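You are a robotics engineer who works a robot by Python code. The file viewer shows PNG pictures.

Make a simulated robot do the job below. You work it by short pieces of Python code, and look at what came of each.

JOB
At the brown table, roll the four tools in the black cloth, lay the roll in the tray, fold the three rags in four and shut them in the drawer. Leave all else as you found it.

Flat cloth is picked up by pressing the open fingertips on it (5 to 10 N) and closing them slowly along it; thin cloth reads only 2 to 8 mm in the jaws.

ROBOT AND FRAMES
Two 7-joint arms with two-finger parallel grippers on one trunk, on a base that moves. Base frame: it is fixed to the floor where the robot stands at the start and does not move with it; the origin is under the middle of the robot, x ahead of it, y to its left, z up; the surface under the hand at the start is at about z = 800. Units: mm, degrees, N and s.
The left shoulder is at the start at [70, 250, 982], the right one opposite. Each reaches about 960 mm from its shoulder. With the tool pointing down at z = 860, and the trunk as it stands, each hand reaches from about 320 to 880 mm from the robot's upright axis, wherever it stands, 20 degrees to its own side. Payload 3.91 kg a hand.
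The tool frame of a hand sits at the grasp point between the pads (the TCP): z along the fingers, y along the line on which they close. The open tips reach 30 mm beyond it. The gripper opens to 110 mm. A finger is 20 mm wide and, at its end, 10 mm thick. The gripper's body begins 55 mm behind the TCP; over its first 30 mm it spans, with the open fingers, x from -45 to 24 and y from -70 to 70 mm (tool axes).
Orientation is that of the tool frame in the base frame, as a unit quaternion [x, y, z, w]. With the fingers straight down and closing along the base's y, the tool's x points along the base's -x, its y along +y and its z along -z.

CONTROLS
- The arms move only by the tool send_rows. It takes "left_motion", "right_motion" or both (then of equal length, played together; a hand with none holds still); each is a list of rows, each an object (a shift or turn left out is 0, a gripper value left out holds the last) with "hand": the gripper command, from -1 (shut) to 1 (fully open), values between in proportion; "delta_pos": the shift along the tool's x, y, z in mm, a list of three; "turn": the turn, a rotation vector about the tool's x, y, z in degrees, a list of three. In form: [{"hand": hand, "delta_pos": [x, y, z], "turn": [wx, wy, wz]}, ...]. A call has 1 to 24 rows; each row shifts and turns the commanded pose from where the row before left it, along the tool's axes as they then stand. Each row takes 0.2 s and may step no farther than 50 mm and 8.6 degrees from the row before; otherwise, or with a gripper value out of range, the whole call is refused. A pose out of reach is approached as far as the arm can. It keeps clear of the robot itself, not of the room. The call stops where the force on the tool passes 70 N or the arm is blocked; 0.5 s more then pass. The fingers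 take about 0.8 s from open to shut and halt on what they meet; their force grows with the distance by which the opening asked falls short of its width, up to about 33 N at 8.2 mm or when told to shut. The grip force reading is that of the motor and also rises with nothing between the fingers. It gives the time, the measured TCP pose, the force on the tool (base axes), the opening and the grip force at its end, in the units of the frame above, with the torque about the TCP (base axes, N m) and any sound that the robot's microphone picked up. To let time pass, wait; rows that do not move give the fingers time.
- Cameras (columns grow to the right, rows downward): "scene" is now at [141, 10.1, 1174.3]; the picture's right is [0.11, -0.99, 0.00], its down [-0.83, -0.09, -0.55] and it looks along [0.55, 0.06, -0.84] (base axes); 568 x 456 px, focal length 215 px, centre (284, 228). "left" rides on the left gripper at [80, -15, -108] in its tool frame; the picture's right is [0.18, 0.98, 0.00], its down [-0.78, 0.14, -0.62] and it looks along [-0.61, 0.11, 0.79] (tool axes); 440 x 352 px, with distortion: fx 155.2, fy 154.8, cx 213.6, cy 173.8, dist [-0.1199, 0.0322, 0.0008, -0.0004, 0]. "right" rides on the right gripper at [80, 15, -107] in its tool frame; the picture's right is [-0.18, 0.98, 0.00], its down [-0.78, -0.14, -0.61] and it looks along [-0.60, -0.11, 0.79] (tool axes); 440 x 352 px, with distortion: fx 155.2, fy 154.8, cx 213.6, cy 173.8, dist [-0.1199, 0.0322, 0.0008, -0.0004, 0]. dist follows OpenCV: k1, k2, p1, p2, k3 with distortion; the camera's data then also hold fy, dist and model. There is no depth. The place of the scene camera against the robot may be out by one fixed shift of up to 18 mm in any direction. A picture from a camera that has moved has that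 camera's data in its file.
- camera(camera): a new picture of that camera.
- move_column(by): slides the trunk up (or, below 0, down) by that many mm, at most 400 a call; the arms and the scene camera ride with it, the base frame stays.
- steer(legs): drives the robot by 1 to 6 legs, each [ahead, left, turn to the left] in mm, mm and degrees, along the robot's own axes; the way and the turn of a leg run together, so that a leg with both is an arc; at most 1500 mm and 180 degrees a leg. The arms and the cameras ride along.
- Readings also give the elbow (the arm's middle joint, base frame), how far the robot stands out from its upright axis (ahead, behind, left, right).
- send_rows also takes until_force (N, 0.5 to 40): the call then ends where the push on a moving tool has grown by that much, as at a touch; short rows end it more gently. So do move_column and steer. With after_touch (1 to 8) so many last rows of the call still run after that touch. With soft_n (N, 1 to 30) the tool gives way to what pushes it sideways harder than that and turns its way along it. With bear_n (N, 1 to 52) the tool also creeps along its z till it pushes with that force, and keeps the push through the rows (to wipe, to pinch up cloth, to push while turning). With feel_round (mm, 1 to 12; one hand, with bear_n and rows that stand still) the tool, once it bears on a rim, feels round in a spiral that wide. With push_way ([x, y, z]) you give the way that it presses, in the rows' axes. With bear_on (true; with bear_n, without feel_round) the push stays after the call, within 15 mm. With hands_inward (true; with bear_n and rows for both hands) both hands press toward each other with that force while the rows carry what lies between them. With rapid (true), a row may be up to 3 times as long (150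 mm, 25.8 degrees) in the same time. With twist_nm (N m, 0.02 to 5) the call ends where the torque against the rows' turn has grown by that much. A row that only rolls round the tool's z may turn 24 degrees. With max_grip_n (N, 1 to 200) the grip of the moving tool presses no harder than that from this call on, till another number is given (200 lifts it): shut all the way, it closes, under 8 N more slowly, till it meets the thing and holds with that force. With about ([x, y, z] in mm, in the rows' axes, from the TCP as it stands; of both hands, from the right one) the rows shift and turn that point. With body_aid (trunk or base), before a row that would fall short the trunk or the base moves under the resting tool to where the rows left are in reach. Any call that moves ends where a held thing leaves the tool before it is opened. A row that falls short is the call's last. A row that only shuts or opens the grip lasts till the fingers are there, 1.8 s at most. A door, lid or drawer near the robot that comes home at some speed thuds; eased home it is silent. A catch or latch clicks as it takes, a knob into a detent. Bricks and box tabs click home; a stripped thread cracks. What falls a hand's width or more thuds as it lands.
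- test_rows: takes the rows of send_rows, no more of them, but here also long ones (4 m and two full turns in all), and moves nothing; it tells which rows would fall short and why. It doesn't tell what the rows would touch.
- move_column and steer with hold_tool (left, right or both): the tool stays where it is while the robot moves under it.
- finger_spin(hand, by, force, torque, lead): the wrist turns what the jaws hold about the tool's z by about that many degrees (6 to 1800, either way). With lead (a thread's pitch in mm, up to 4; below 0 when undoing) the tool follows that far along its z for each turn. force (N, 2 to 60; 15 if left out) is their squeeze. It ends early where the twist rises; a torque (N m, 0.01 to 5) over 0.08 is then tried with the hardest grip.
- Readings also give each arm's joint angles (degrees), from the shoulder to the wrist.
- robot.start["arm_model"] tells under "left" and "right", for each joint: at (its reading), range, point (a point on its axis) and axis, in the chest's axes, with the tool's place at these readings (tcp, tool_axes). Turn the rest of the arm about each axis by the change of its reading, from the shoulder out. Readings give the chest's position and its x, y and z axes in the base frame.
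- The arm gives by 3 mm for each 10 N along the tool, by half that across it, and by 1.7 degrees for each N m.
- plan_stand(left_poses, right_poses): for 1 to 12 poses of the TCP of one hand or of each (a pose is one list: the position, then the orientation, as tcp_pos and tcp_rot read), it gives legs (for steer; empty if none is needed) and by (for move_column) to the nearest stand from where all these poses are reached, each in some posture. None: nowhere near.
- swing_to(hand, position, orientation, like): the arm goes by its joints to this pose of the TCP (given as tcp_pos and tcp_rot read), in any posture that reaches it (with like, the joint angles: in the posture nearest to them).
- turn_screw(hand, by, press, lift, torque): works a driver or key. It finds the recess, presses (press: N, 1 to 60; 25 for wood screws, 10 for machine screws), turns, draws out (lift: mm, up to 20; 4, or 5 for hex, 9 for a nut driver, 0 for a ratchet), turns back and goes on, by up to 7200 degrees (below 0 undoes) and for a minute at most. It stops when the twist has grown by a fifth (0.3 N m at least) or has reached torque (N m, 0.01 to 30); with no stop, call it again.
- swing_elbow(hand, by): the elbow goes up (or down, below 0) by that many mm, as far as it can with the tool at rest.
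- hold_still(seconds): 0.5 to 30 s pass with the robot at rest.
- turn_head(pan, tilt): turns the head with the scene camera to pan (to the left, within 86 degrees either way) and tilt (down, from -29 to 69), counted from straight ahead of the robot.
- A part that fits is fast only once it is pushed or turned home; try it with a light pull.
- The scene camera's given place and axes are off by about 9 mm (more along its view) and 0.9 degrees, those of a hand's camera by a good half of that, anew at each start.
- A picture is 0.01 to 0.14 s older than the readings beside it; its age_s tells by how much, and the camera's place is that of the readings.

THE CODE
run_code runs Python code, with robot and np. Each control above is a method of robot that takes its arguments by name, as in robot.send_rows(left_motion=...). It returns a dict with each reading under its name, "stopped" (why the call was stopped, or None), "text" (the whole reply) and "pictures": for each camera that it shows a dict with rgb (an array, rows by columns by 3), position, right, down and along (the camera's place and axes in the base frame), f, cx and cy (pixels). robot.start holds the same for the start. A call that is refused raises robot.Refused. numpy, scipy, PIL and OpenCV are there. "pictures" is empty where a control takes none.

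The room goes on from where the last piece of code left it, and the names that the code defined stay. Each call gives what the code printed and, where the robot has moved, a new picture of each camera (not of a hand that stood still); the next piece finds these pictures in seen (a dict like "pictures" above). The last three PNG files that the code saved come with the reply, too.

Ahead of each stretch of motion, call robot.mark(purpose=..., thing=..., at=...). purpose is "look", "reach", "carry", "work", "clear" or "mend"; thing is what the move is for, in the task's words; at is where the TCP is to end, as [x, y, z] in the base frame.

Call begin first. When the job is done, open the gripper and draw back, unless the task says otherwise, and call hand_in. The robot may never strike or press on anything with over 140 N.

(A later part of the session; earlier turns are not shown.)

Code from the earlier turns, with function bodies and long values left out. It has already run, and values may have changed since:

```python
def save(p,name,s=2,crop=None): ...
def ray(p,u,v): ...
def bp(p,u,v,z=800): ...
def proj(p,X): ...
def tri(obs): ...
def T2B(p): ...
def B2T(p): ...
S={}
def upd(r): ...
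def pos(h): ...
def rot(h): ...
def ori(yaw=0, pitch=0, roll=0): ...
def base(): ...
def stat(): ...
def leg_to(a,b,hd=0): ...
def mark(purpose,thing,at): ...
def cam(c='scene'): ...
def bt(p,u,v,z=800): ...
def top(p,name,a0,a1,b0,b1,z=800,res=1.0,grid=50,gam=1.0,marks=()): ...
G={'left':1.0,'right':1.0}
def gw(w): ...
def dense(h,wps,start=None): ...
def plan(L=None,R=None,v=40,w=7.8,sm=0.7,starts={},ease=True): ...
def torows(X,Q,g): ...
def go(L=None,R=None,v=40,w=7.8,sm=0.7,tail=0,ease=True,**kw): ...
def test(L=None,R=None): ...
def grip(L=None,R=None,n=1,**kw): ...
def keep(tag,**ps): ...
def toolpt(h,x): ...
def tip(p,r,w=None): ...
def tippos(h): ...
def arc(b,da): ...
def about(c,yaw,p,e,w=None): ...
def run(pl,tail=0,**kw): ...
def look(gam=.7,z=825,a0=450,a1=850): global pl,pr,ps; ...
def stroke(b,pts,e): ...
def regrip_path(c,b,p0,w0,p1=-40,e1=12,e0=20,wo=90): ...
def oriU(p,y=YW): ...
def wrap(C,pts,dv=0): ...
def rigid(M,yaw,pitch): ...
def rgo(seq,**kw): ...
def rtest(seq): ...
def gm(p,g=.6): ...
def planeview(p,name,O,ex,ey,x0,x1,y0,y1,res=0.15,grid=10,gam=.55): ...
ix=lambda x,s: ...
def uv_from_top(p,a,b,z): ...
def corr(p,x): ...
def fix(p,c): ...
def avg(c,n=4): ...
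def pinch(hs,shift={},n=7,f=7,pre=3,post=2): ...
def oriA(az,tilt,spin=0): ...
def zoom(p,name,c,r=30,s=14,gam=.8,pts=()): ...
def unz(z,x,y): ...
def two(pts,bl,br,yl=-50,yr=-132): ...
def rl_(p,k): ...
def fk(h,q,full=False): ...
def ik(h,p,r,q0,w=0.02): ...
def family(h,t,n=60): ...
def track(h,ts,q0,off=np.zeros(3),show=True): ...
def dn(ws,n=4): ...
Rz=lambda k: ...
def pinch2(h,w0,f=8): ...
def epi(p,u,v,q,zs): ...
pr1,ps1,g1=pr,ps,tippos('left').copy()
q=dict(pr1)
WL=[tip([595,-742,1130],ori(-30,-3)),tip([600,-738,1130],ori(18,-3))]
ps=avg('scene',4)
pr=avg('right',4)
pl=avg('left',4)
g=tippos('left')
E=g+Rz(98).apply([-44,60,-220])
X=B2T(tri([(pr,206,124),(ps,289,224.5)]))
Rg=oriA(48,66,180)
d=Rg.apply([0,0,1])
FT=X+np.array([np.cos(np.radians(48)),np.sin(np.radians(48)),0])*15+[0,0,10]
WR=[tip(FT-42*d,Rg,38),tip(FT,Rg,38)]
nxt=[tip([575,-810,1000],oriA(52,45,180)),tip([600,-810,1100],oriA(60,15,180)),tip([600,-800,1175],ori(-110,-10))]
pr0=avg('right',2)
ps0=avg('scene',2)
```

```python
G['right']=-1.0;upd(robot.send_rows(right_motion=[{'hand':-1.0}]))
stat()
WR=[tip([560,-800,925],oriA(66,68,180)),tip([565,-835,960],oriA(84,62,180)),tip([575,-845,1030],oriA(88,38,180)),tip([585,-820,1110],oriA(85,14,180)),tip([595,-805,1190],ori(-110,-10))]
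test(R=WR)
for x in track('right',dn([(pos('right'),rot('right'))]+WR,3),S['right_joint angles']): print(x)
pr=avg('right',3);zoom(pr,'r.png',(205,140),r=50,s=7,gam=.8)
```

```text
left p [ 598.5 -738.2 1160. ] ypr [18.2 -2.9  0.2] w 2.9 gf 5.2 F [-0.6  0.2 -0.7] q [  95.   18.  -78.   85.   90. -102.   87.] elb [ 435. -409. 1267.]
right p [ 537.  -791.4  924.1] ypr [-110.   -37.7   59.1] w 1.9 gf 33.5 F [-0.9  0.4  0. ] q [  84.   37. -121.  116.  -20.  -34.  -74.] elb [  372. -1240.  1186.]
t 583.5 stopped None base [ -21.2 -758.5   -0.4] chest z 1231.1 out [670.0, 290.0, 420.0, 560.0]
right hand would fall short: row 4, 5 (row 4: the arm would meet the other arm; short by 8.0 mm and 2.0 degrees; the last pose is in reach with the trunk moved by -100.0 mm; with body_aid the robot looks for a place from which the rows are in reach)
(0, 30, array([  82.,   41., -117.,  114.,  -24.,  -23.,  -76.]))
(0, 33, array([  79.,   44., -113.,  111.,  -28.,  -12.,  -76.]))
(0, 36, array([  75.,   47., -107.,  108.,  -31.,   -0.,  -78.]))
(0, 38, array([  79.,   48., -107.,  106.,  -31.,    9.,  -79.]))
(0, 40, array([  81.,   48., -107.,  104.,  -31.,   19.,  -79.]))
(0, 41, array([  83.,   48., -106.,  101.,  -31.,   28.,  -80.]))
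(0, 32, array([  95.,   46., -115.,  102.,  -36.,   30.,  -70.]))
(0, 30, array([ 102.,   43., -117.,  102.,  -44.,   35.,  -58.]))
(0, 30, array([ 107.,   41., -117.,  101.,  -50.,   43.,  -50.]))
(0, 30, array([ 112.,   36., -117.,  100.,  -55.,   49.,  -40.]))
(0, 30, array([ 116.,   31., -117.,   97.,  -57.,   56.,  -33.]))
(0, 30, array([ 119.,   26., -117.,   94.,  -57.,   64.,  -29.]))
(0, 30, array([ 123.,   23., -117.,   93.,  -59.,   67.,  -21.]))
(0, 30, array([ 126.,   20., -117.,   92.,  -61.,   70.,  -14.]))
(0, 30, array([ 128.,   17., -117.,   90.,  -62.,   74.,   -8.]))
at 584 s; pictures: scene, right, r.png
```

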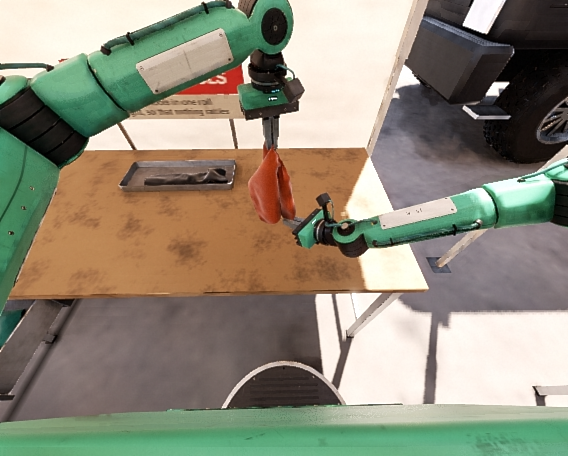

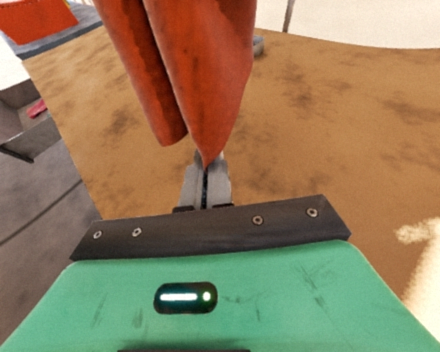

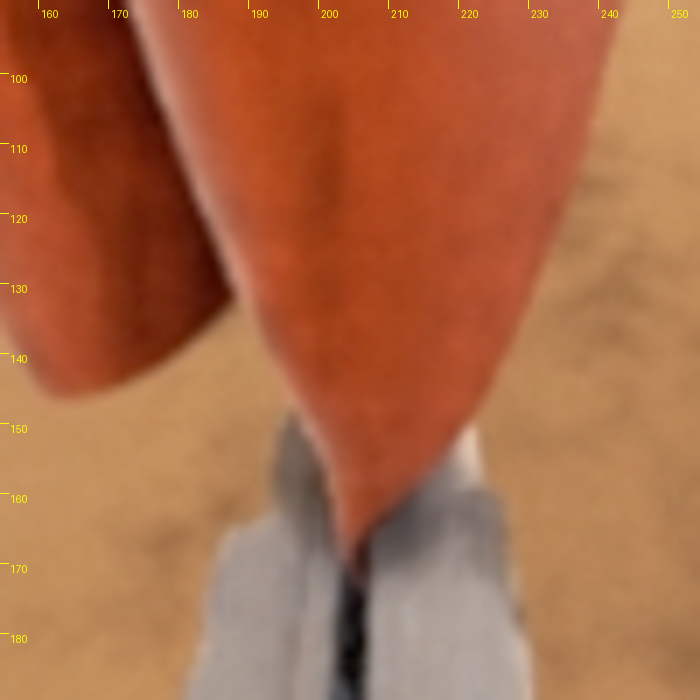

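```python
WL=[tip([610,-718,1110],ori(10,-3)),tip([615,-692,1070],ori(-8,-5)),tip([615,-668,1025],oriA(-35,18)),tip([610,-655,985],oriA(-55,30))]
test(L=WL,R=WR[:4])
mark('mend','orange rag',[595,-805,1210])
r=go(L=WL,R=WR[:4],v=[16,20,24,24])
print(S['stopped'],tippos('left'),tippos('right'),S['right_grip_width'])
WL2=[tip([608,-652,986],oriA(-55,31),34),tip([570,-620,985],oriA(-58,48),34),tip([520,-625,965],oriA(-58,62),32)]
WR2=[tip([586,-819,1115],oriA(83,13,180)),tip([595,-808,1195],ori(-135,-8)),tip([600,-800,1182],ori(-168,-12))]
r=go(L=WL2,R=WR2,v=[2,24,14],tail=3)
stat()
ps=avg('scene',6);pl=avg('left',6);pr=avg('right',4)
zoom(ps,'s.png',(295,185),r=70,s=6,gam=.9)
zoom(pl,'l.png',(215,130),r=80,s=5,gam=.9)
zoom(pr,'r.png',(205,100),r=70,s=5,gam=.9)
```

```text
every row is in reach
None [ 609.9 -655.   986.5] [ 585.3 -817.4 1108.4] 1.9
left p [ 506.7 -602.7  977.9] ypr [-73.  -27.5 -57.3] w 33.7 gf 0.0 F [-0.8  0.1  0. ] q [ 54.  64. -75. 123.  66. -22.   2.] elb [ 208. -159. 1121.]
right p [ 593.3 -801.9 1212.7] ypr [-167.6  -12.     0.5] w 1.9 gf 32.8 F [-0.4  0.  -0.7] q [ 136.   13. -128.   91.  -54.   65.   46.] elb [  331. -1086.  1503.]
t 592.5 stopped None base [ -21.2 -758.5   -0.4] chest z 1230.3 out [700.0, 290.0, 680.0, 410.0]
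at 597 s; pictures: scene, right, left, s.png, l.png, r.png
```

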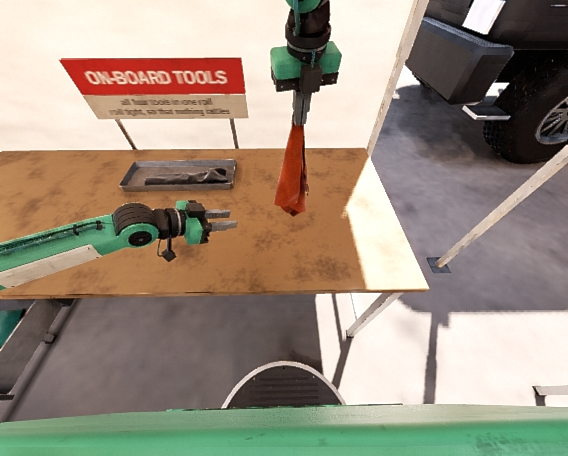

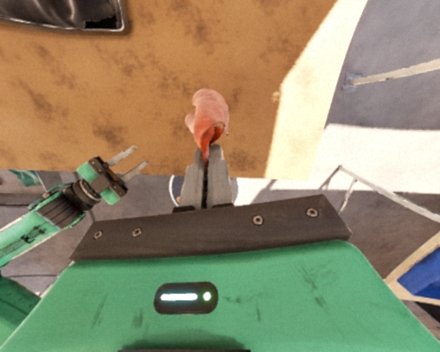

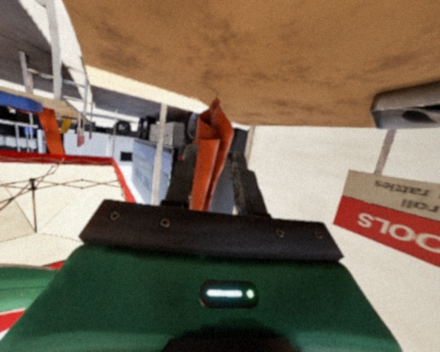

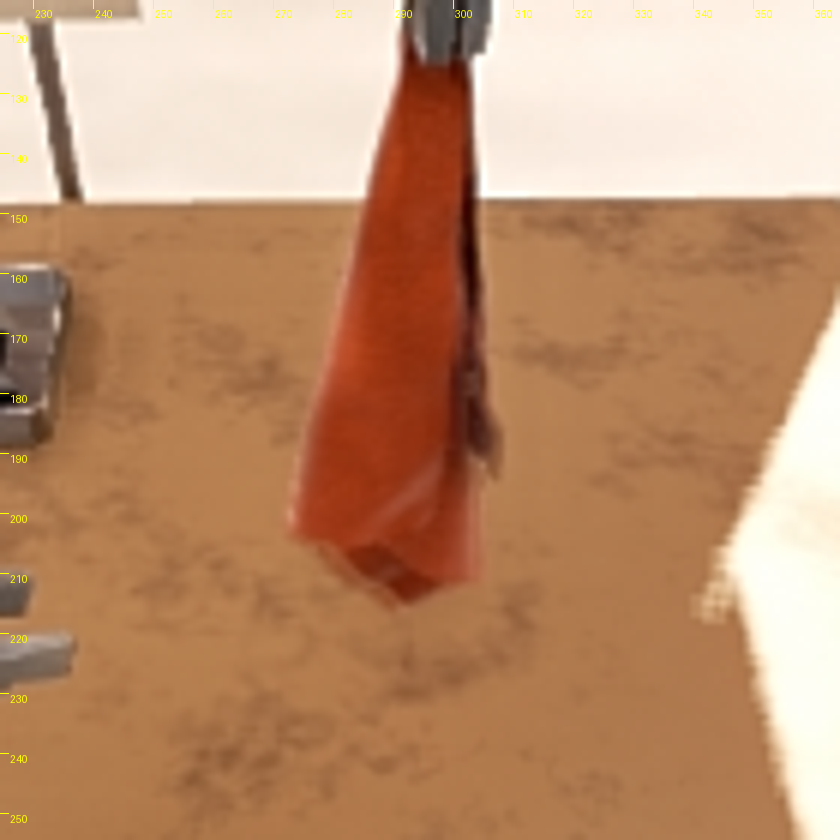

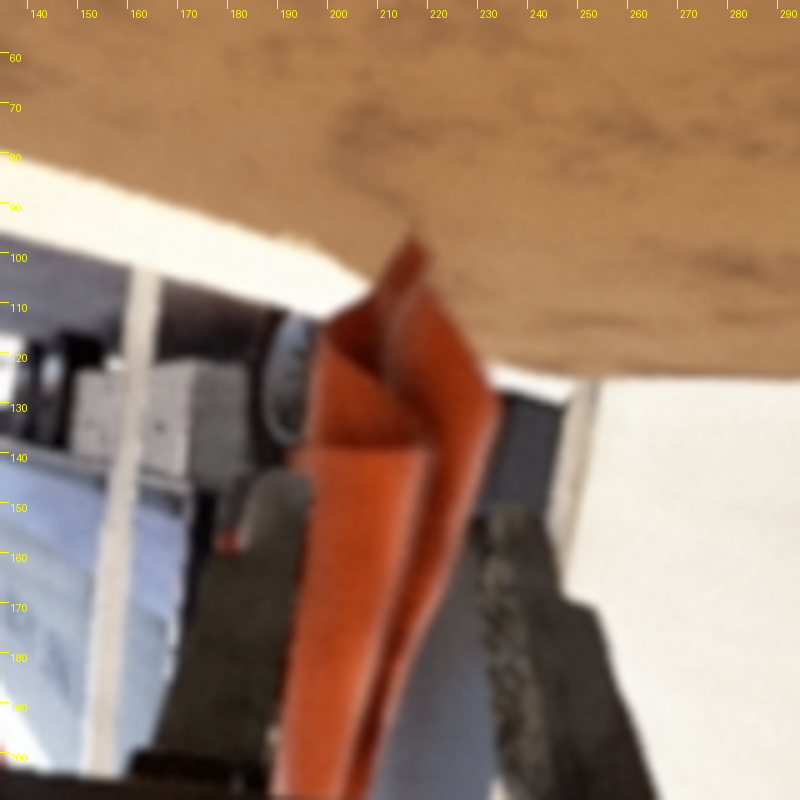

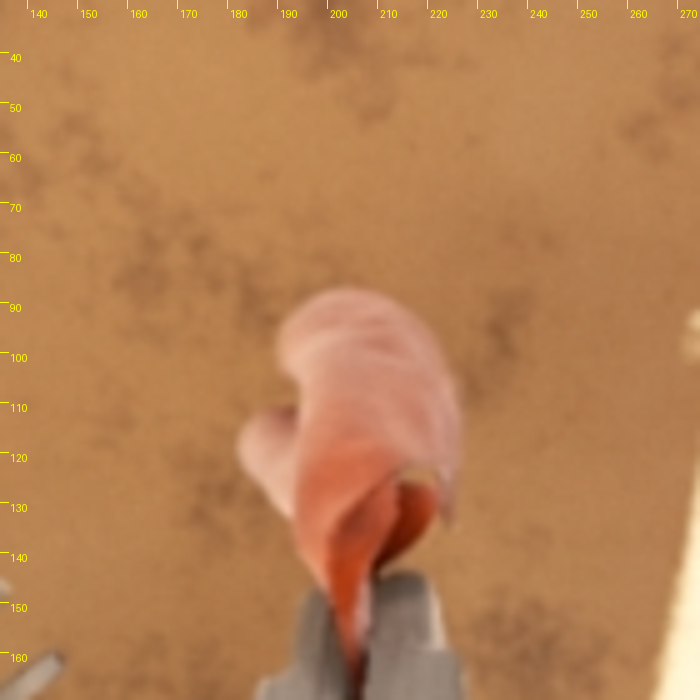

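```python
ps=avg('scene',6);pl=avg('left',6);pr=avg('right',6);g=tippos('right');print(g)
for n,o in dict(P1=[(ps,307,194),(pr,224,135)],P2=[(pl,193,141),(pr,221,126)],fold=[(ps,273,203),(pr,182,118),(pl,220,139)],low=[(ps,292,215),(pl,217,96)]).items():
    X=tri(o);print(n,B2T(X).round(),round(np.linalg.norm(B2T(X)-g)),[ (proj(p,X)-[u,v]).round(1) for p,u,v in o],proj(ps,X).round(),proj(pl,X).round())
zoom(ps,'s.png',(293,190),r=30,s=14,gam=.7)
zoom(pr,'r.png',(208,118),r=32,s=13,gam=.8)
```

```text
[ 599.5 -801.6 1183.4]
P1 [ 580. -831.  992.] 195 [array([0., 0.]), array([-0., -0.])] [307. 194.] [180. 159.]
P2 [ 598. -823.  946.] 238 [array([-2.5, -0. ]), array([-1.1, -2.2])] [302. 201.] [191. 141.]
fold [ 608. -731.  934.] 259 [array([-0.8, -0.6]), array([0.7, 0.1]), array([-0.6, -0.8])] [272. 202.] [219. 138.]
low [ 637. -798.  837.] 349 [array([0.3, 0.9]), array([0.9, 1.2])] [292. 216.] [218.  97.]
at 598 s; pictures: s.png, r.png
```

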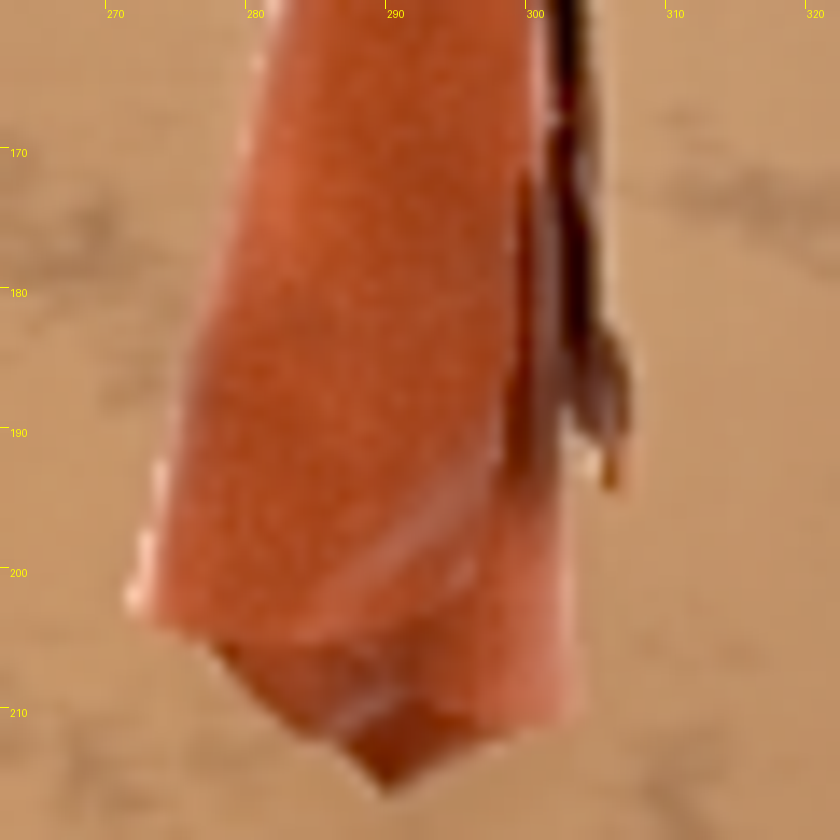

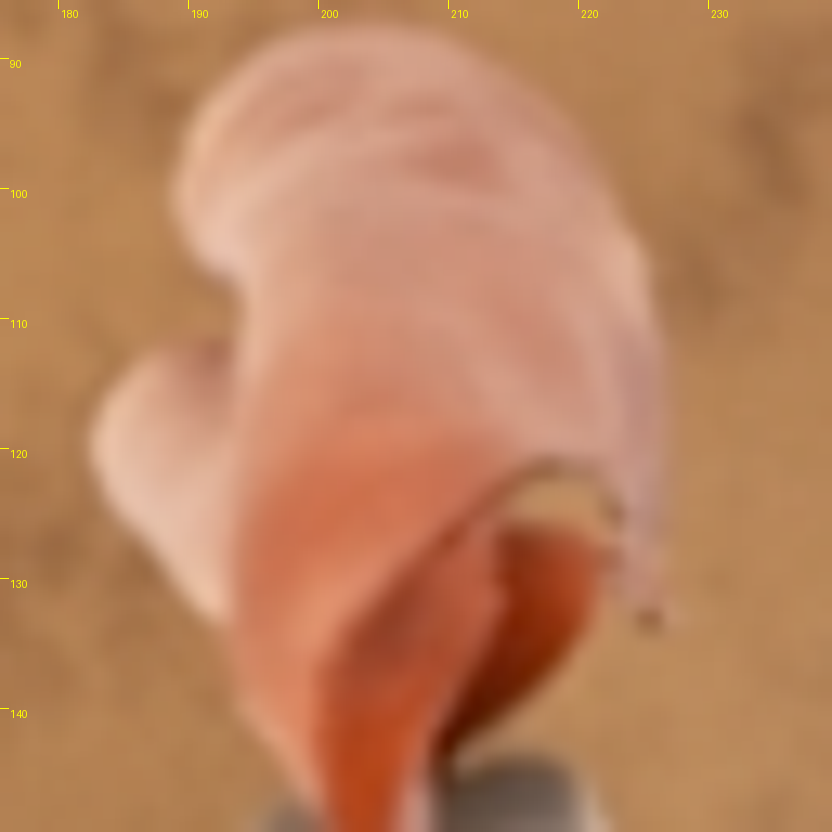

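```python
WR=[tip([600,-790,1180],ori(-220,-10)),tip([602,-780,1178],ori(-274,-8))]
WL=[tip([505,-650,960],oriA(-54,62),32),tip([490,-670,950],oriA(-48,64),30)]
test(L=WL,R=WR)
r=go(L=WL,R=WR,v=14,w=6,tail=5)
stat()
ps=avg('scene',4);pl=avg('left',6);pr=avg('right',4);g=tippos('right')
zoom(ps,'s.png',(288,185),r=42,s=10,gam=.75)
zoom(pl,'l.png',(210,145),r=60,s=7,gam=.7)
zoom(pr,'r.png',(208,118),r=40,s=10,gam=.8)
```

```text
every row is in reach
left p [ 471.8 -650.3  963.4] ypr [-68.8 -37.  -56.7] w 30.6 gf 0.1 F [-0.7  0.1 -0.3] q [ 33.  55. -60. 131.  25. -35.  33.] elb [ 191. -191. 1033.]
right p [ 597.3 -781.8 1207.8] ypr [86.1 -8.2 -0. ] w 1.9 gf 33.2 F [-0.9 -0.1 -0.5] q [ 135.    9. -130.   86.  -48.   66.  149.] elb [  337. -1055.  1504.]
t 603.2 stopped None base [ -21.2 -758.5   -0.4] chest z 1231.0 out [670.0, 290.0, 650.0, 380.0]
at 604 s; pictures: scene, right, left, s.png, l.png, r.png
```

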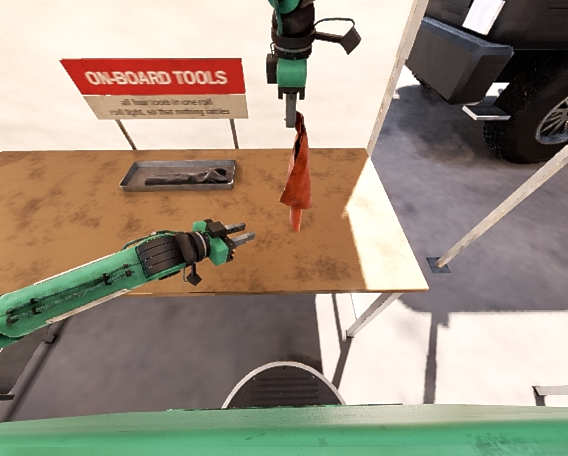

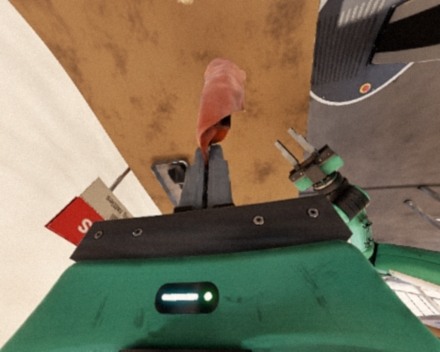

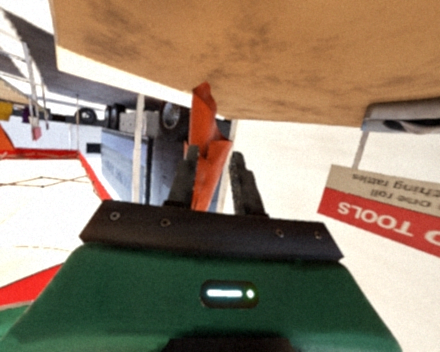

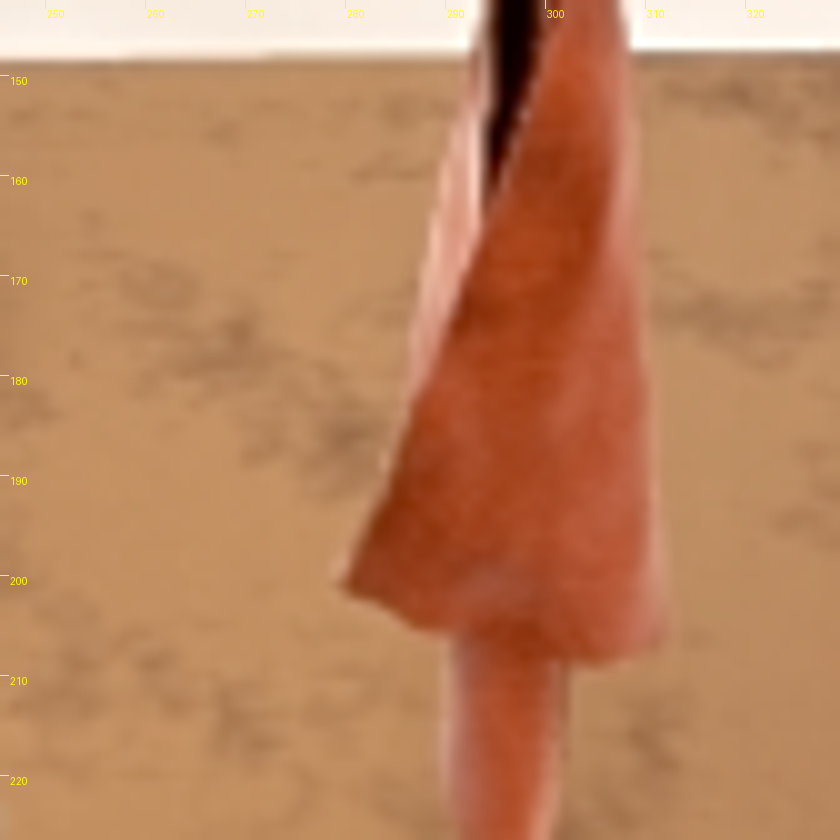

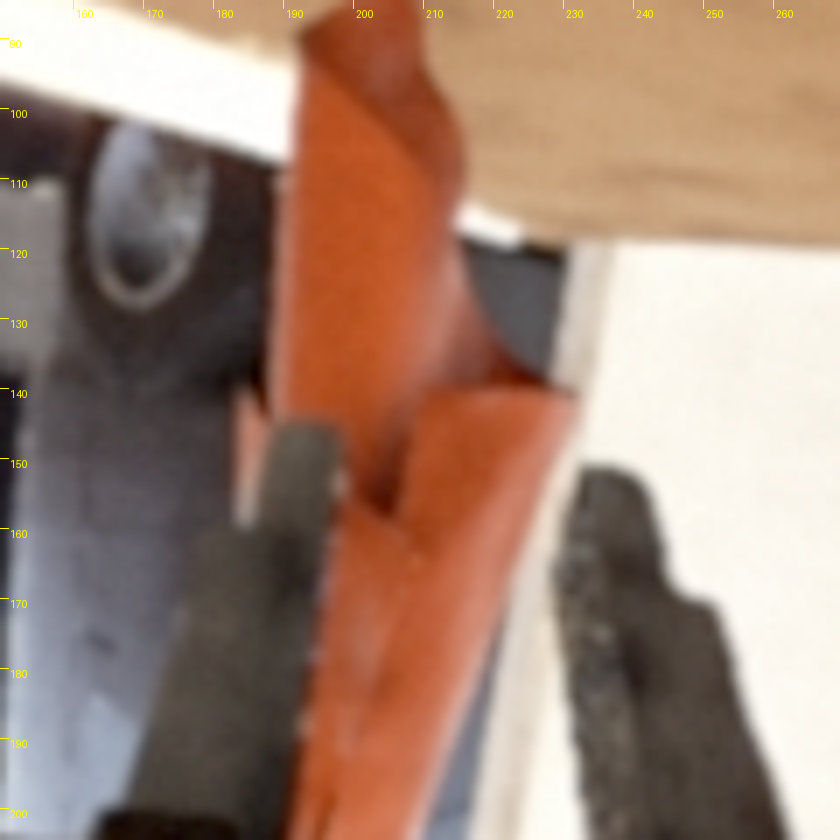

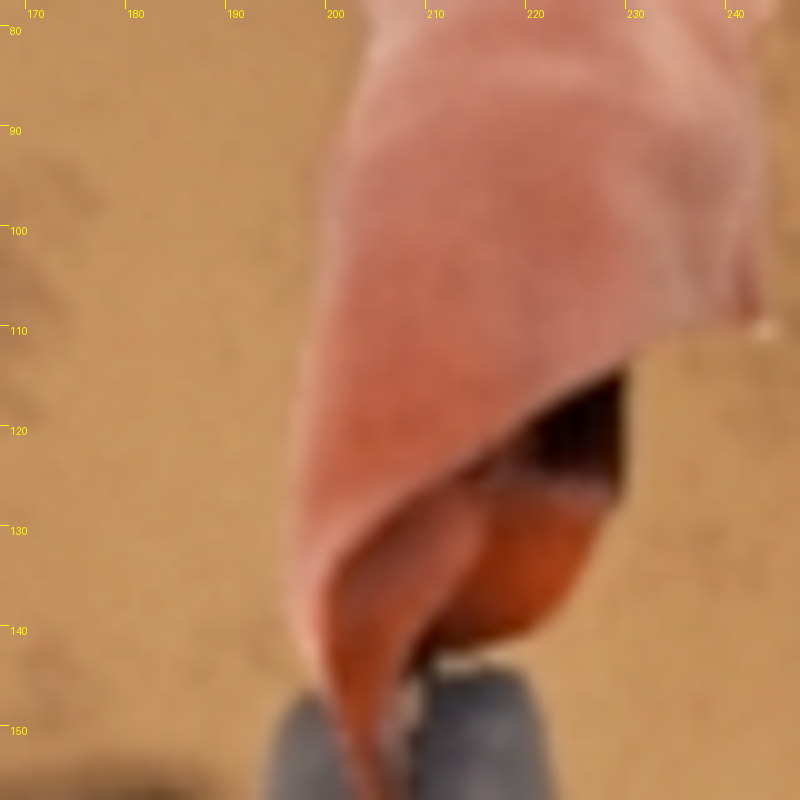

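```python
for n,o in dict(P1=[(ps,279.5,201),(pr,244,110.5)],P1b=[(ps,279.5,201),(pr,244,110.5),(pl,209,163)],e=[(ps,287,205),(pl,199,156)],r=[(ps,311,207),(pl,184,140)]).items():
    X=tri(o);print(n,B2T(X).round(),round(np.linalg.norm(B2T(X)-g)),[ (proj(p,X)-[u,v]).round(1) for p,u,v in o],proj(pl,X).round(),proj(pr,X).round())
print(g)
top(pr,'r.png',480,700,-900,-680,985,res=0.3,grid=20,gam=.9,marks=[g])
```

```text
P1 [ 566. -756.  980.] 203 [array([0.8, 0.3]), array([-0.2,  1.2])] [206. 166.] [244. 112.]
P1b [ 568. -754.  975.] 208 [array([0.3, 0.9]), array([-1.4,  1.3]), array([-1.2,  0.4])] [208. 163.] [243. 112.]
e [ 564. -775.  966.] 216 [array([0.1, 0.1]), array([0.2, 0.1])] [199. 156.] [243. 100.]
r [ 578. -848.  942.] 247 [array([-0., -0.]), array([-0., -0.])] [184. 140.] [230.  63.]
[ 601.6 -781.8 1178.1]
at 604 s; pictures: r.png
```

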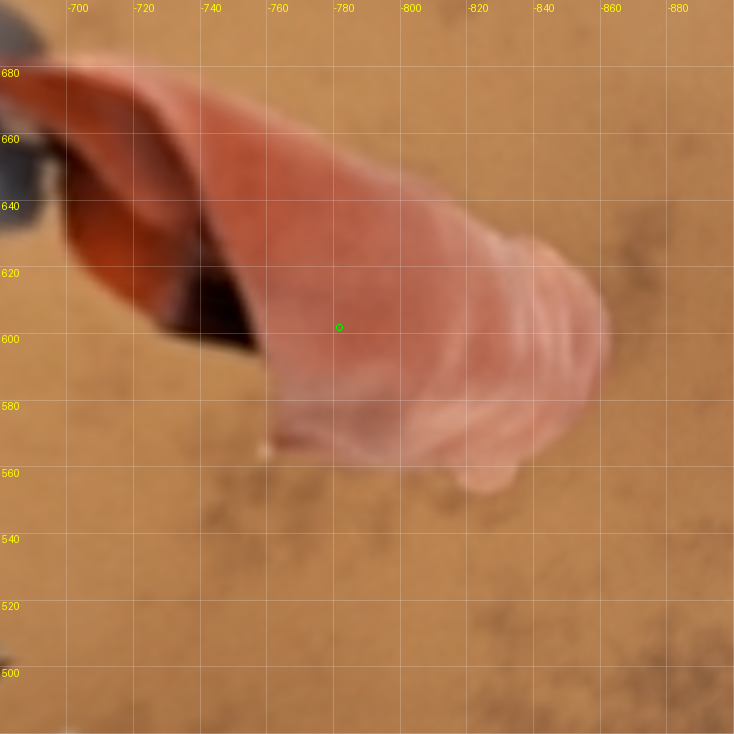

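```python
Lg=oriA(-86,72);d=Lg.apply([0,0,1]);FT=np.array([566,-774,985.])
WL=[tip([535,-680,985],oriA(-70,69),30),tip(FT-55*d,Lg,30)]
test(L=WL+[tip(FT,Lg)])
mark('reach','orange rag',FT-30*d)
r=go(L=WL,v=[20,16],tail=2)
stat()
ps=avg('scene',2);pl=avg('left',2);pr=avg('right',2)
n_=Lg.apply([0,1,0]);t0=tippos('left')
ax=[t0+k*d for k in (0,15,35,55)];pts=[x+s*15*n_ for x in ax for s in(-1,1)]
zoom(pr,'r.png',(240,115),r=40,s=10,gam=.9,pts=pts)
zoom(pl,'l.png',(215,140),r=50,s=8,gam=.75,pts=pts)
zoom(ps,'s.png',(280,200),r=30,s=12,gam=.9,pts=ax)
```

```text
every row is in reach
left p [ 559.9 -692.6 1012.1] ypr [-88.7  -4.1 -72.4] w 30.6 gf 0.0 F [-0.6  0.2 -0.3] q [ 58.  46. -70. 102. 128. -38. -66.] elb [ 299. -235. 1081.]
right p [ 597.7 -781.5 1207.7] ypr [86.1 -8.2 -0. ] w 1.9 gf 32.7 F [-0.6 -0.1 -0.5] q [ 135.    9. -130.   86.  -48.   66.  149.] elb [  337. -1054.  1504.]
t 606.6 stopped None base [ -21.2 -758.5   -0.4] chest z 1230.7 out [670.0, 290.0, 610.0, 380.0]
at 607 s; pictures: scene, left, r.png, l.png, s.png
```

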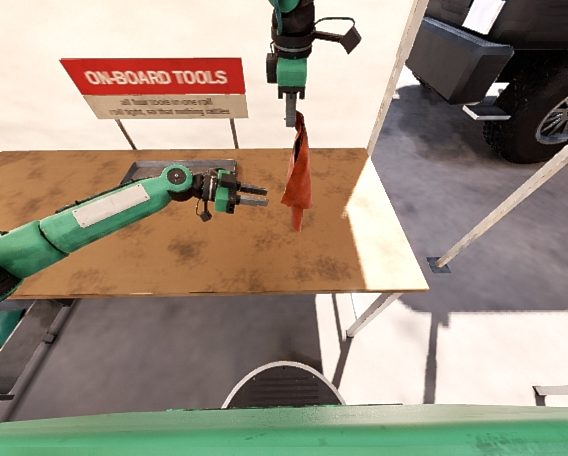

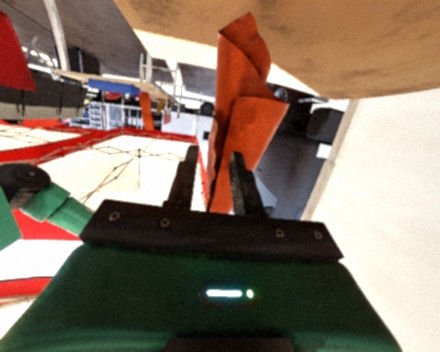

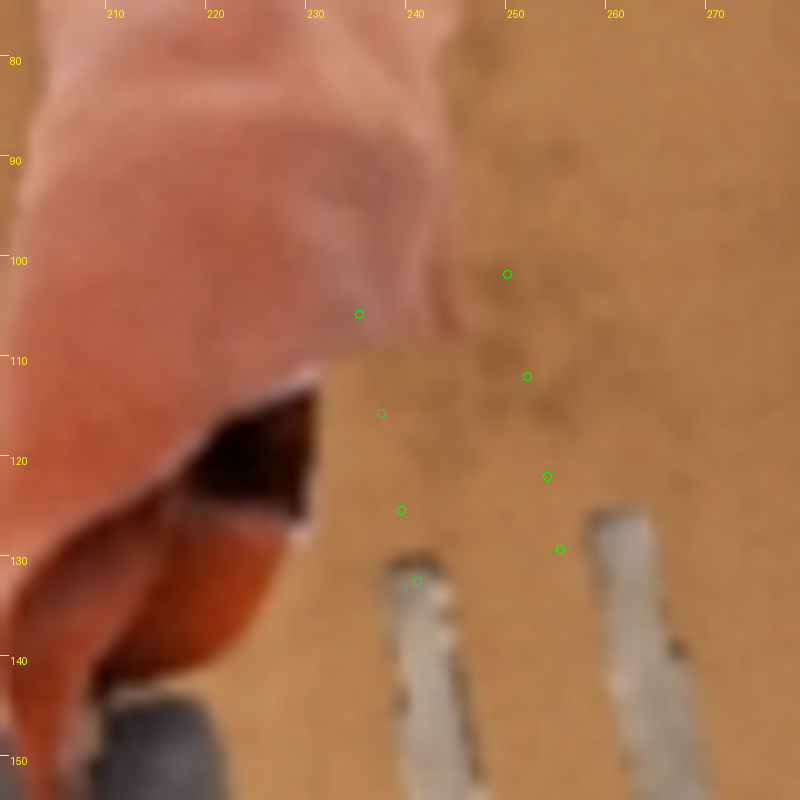

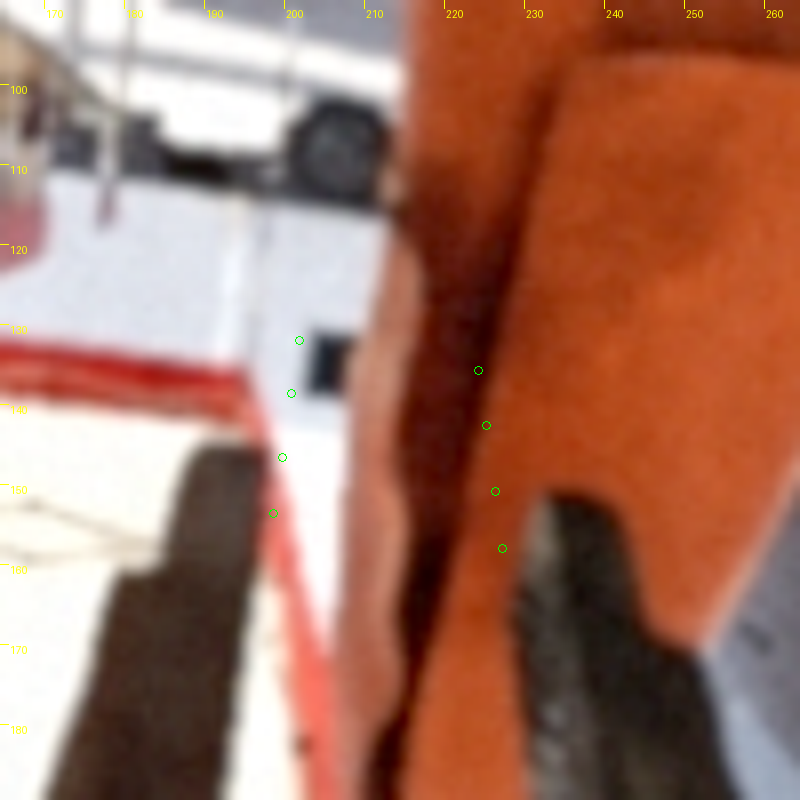

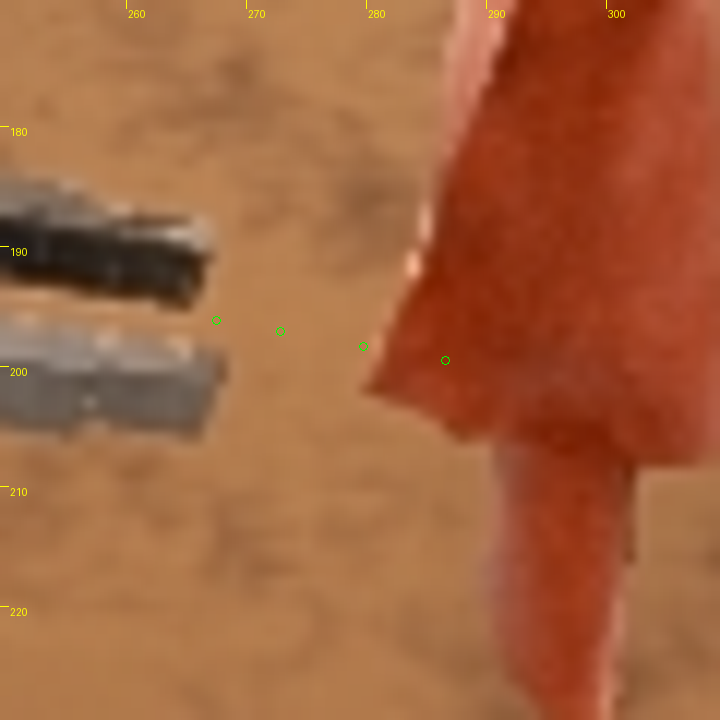

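```python
stat()
print(Lg.as_quat() if hasattr(Lg,'as_quat') else Lg, d, FT)
pl=avg('left',4); ps=avg('scene',4)
from PIL import Image
Image.fromarray(pl['rgb'].astype(np.uint8)).resize((880,704),Image.BICUBIC).save('l.png')
Image.fromarray(ps['rgb'].astype(np.uint8)).resize((1136,912),Image.BICUBIC).save('s.png')
```

```text
left p [ 559.9 -692.6 1012.1] ypr [-88.7  -4.1 -72.4] w 30.6 gf 0.0 F [-0.6  0.2 -0.3] q [ 58.  46. -70. 102. 128. -38. -66.] elb [ 299. -235. 1081.]
right p [ 597.7 -781.5 1207.7] ypr [86.1 -8.2 -0. ] w 1.9 gf 32.7 F [-0.6 -0.1 -0.5] q [ 135.    9. -130.   86.  -48.   66.  149.] elb [  337. -1054.  1504.]
t 606.6 stopped None base [ -21.2 -758.5   -0.4] chest z 1230.7 out [670.0, 290.0, 610.0, 380.0]
[ 0.6  0.6 -0.4  0.4] [ 0.1 -0.9 -0.3] [ 566. -774.  985.]
at 607 s; pictures: l.png, s.png
```

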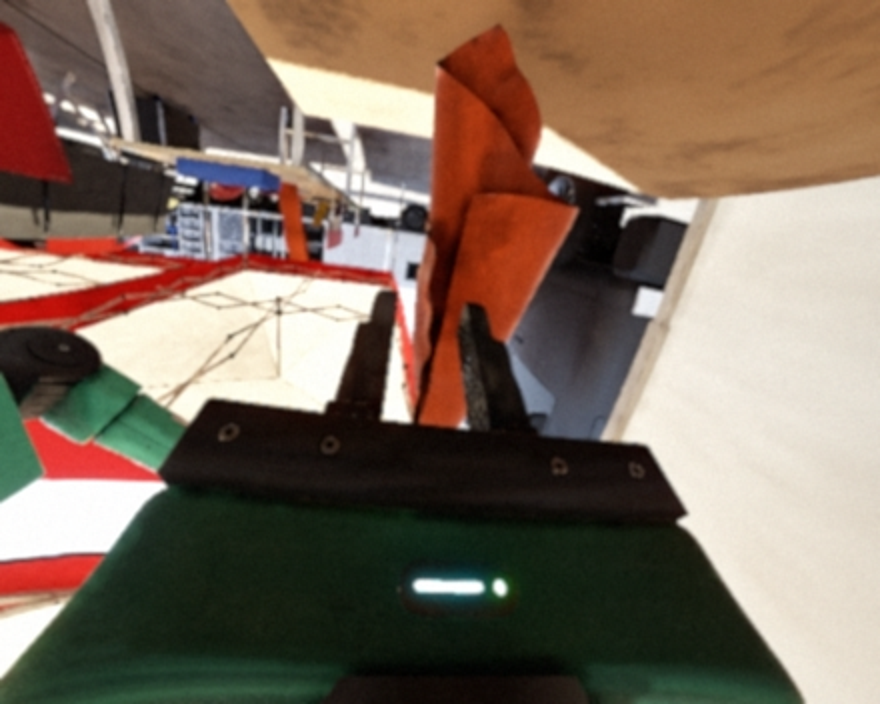

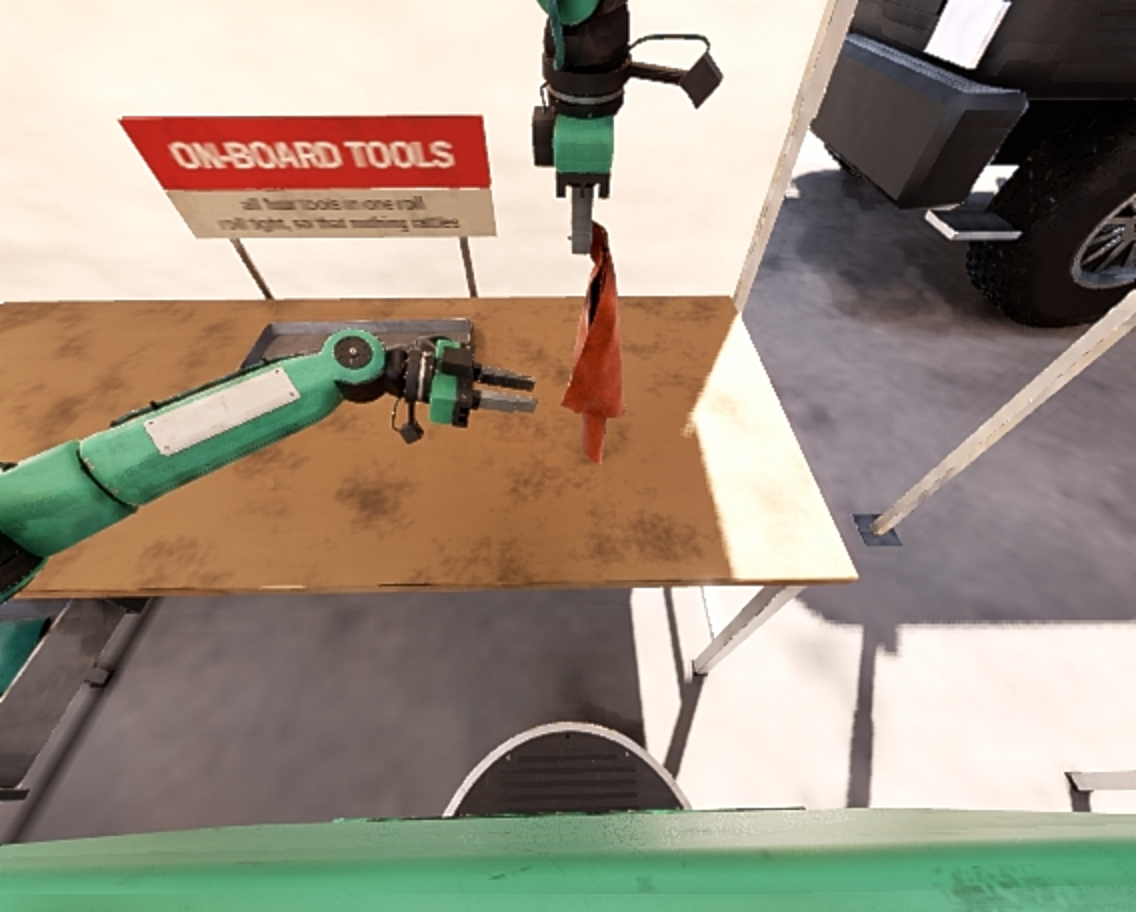

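```python
FT2=np.array(FT,float)+d*3+np.array([2,0,0])
mark('reach','orange rag',tip(FT2,Lg)[0])
go(L=[tip(FT2,Lg,30)],v=12,tail=1)
stat()
pl=avg('left',4); ps=avg('scene',4); pr=avg('right',4)
zoom(pl,'l.png',proj(pl,T2B(tippos('left'))),r=60,s=7,pts=[tippos('left')])
zoom(ps,'s.png',proj(ps,T2B(tippos('left'))),r=50,s=8,pts=[tippos('left')])
zoom(pr,'r.png',proj(pr,T2B(tippos('left'))),r=60,s=7,pts=[tippos('left')])
```

```text
left p [ 566.5 -748.8  992.6] ypr [-88.7  -3.6 -71.8] w 30.6 gf 0.0 F [-0.8  0.2 -0.1] q [ 59.  39. -74.  98. 124. -34. -64.] elb [ 329. -272. 1070.]
right p [ 597.9 -781.8 1207.6] ypr [86.1 -8.2 -0. ] w 1.9 gf 32.7 F [-1.   0.  -0.9] q [ 135.    9. -130.   86.  -48.   66.  149.] elb [  337. -1054.  1504.]
t 608.5 stopped None base [ -21.2 -758.5   -0.4] chest z 1230.9 out [670.0, 290.0, 570.0, 380.0]
at 609 s; pictures: scene, left, l.png, s.png, r.png
```

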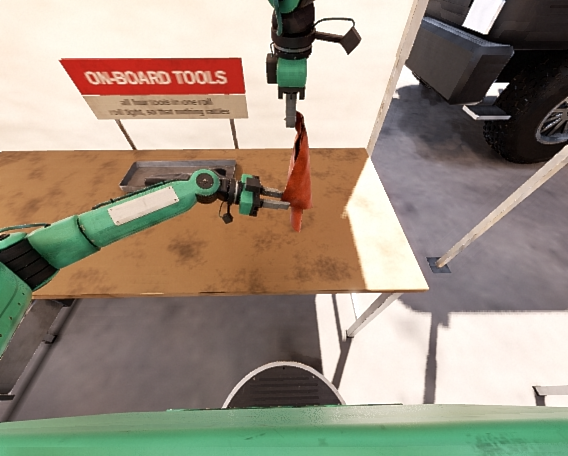

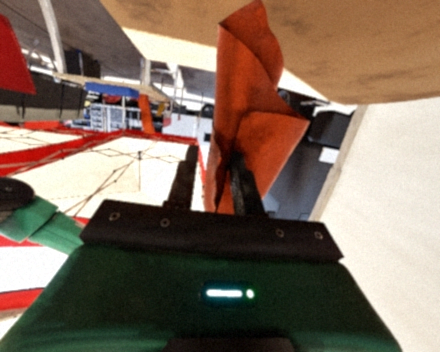

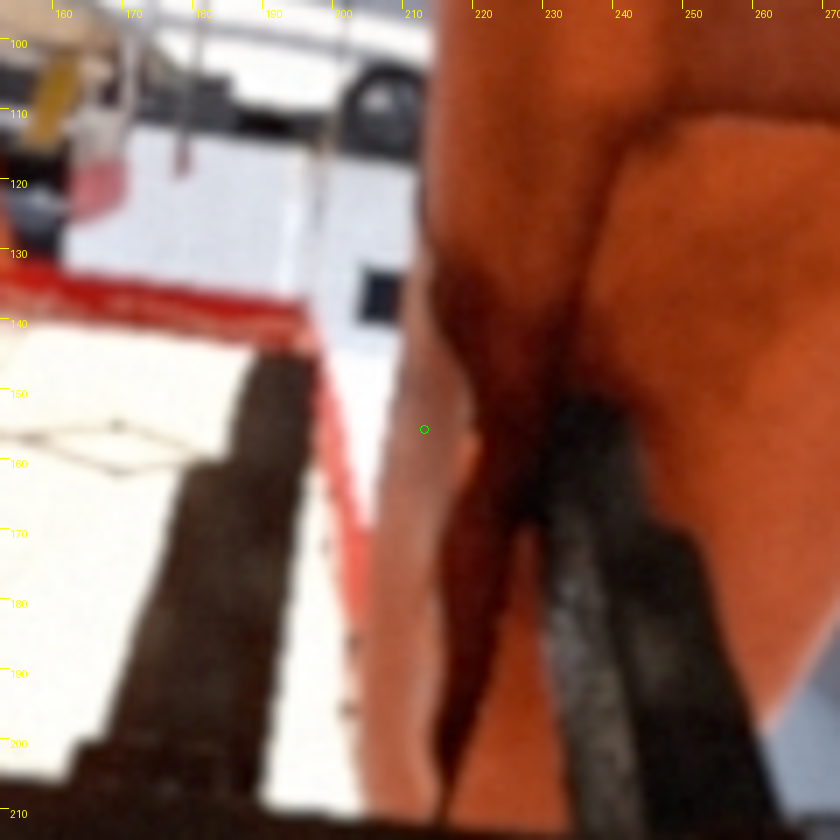

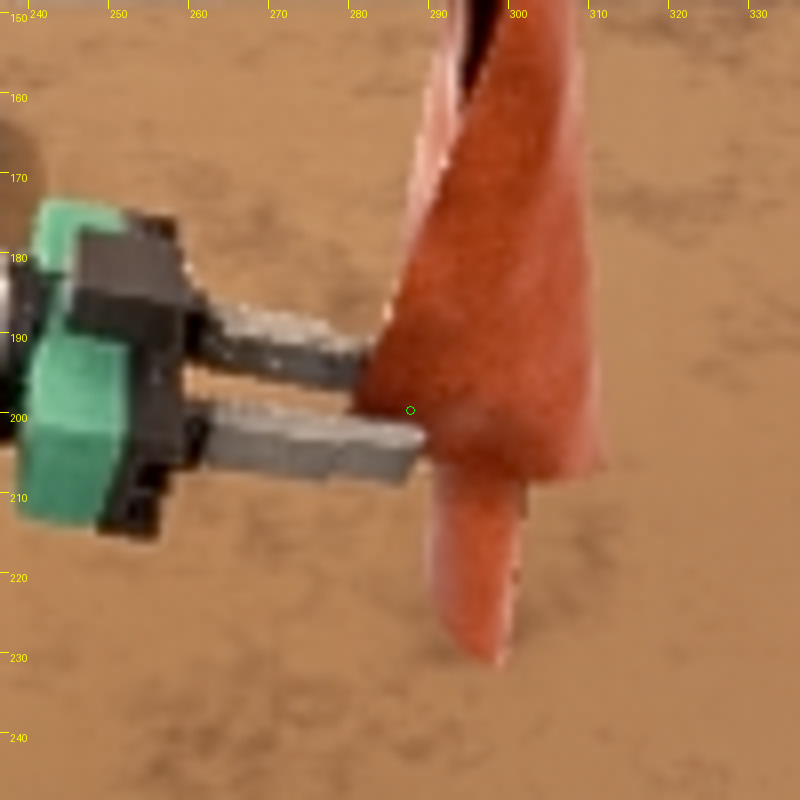

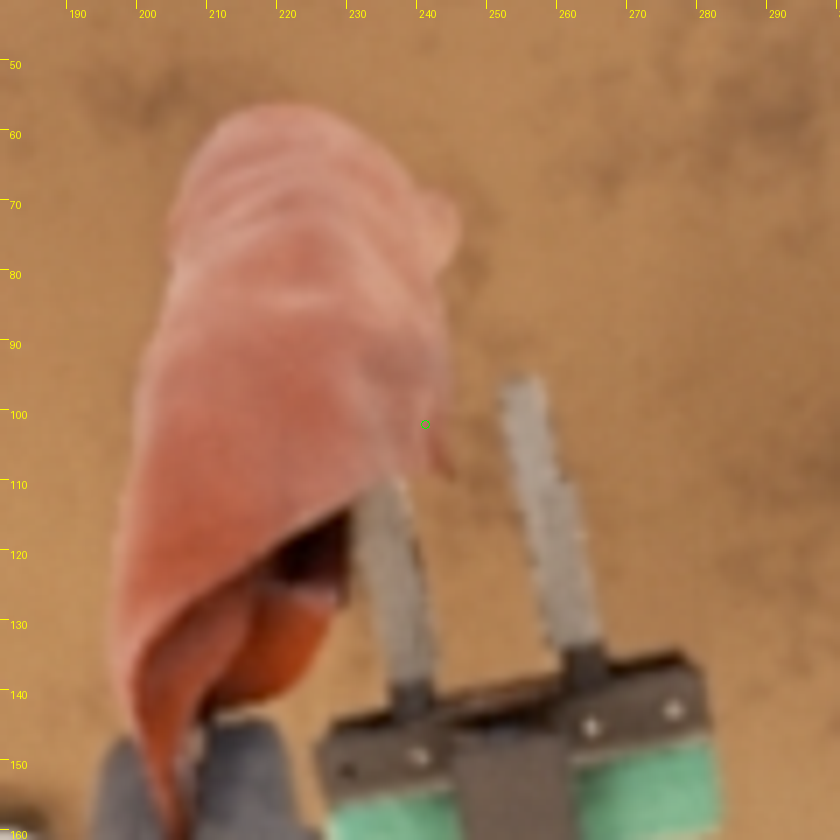

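```python
G['left']=-1.0; upd(robot.send_rows(left_motion=[{'hand':-1.0}]))
stat()
pl=avg('left',4); ps=avg('scene',4); pr=avg('right',4)
zoom(pl,'l.png',proj(pl,T2B(tippos('left'))),r=60,s=7,pts=[tippos('left')])
zoom(ps,'s.png',(292,170),r=70,s=6,pts=[tippos('left')])
print(tippos('left'),tippos('right'))
```

```text
left p [ 566.8 -749.1  992.5] ypr [-88.7  -3.7 -72. ] w 1.9 gf 33.5 F [-0.8  0.3 -0.1] q [ 59.  39. -74.  98. 124. -34. -64.] elb [ 330. -273. 1070.]
right p [ 598.  -781.8 1207.3] ypr [86.1 -8.2 -0. ] w 1.9 gf 33.5 F [-1.   0.  -0.8] q [ 135.    9. -130.   86.  -48.   66.  149.] elb [  337. -1054.  1504.]
t 609.1 stopped None base [ -21.2 -758.5   -0.4] chest z 1230.9 out [670.0, 290.0, 570.0, 380.0]
[ 568.8 -777.6  983.2] [ 602.3 -781.8 1177.6]
at 609 s; pictures: scene, left, l.png, s.png
```

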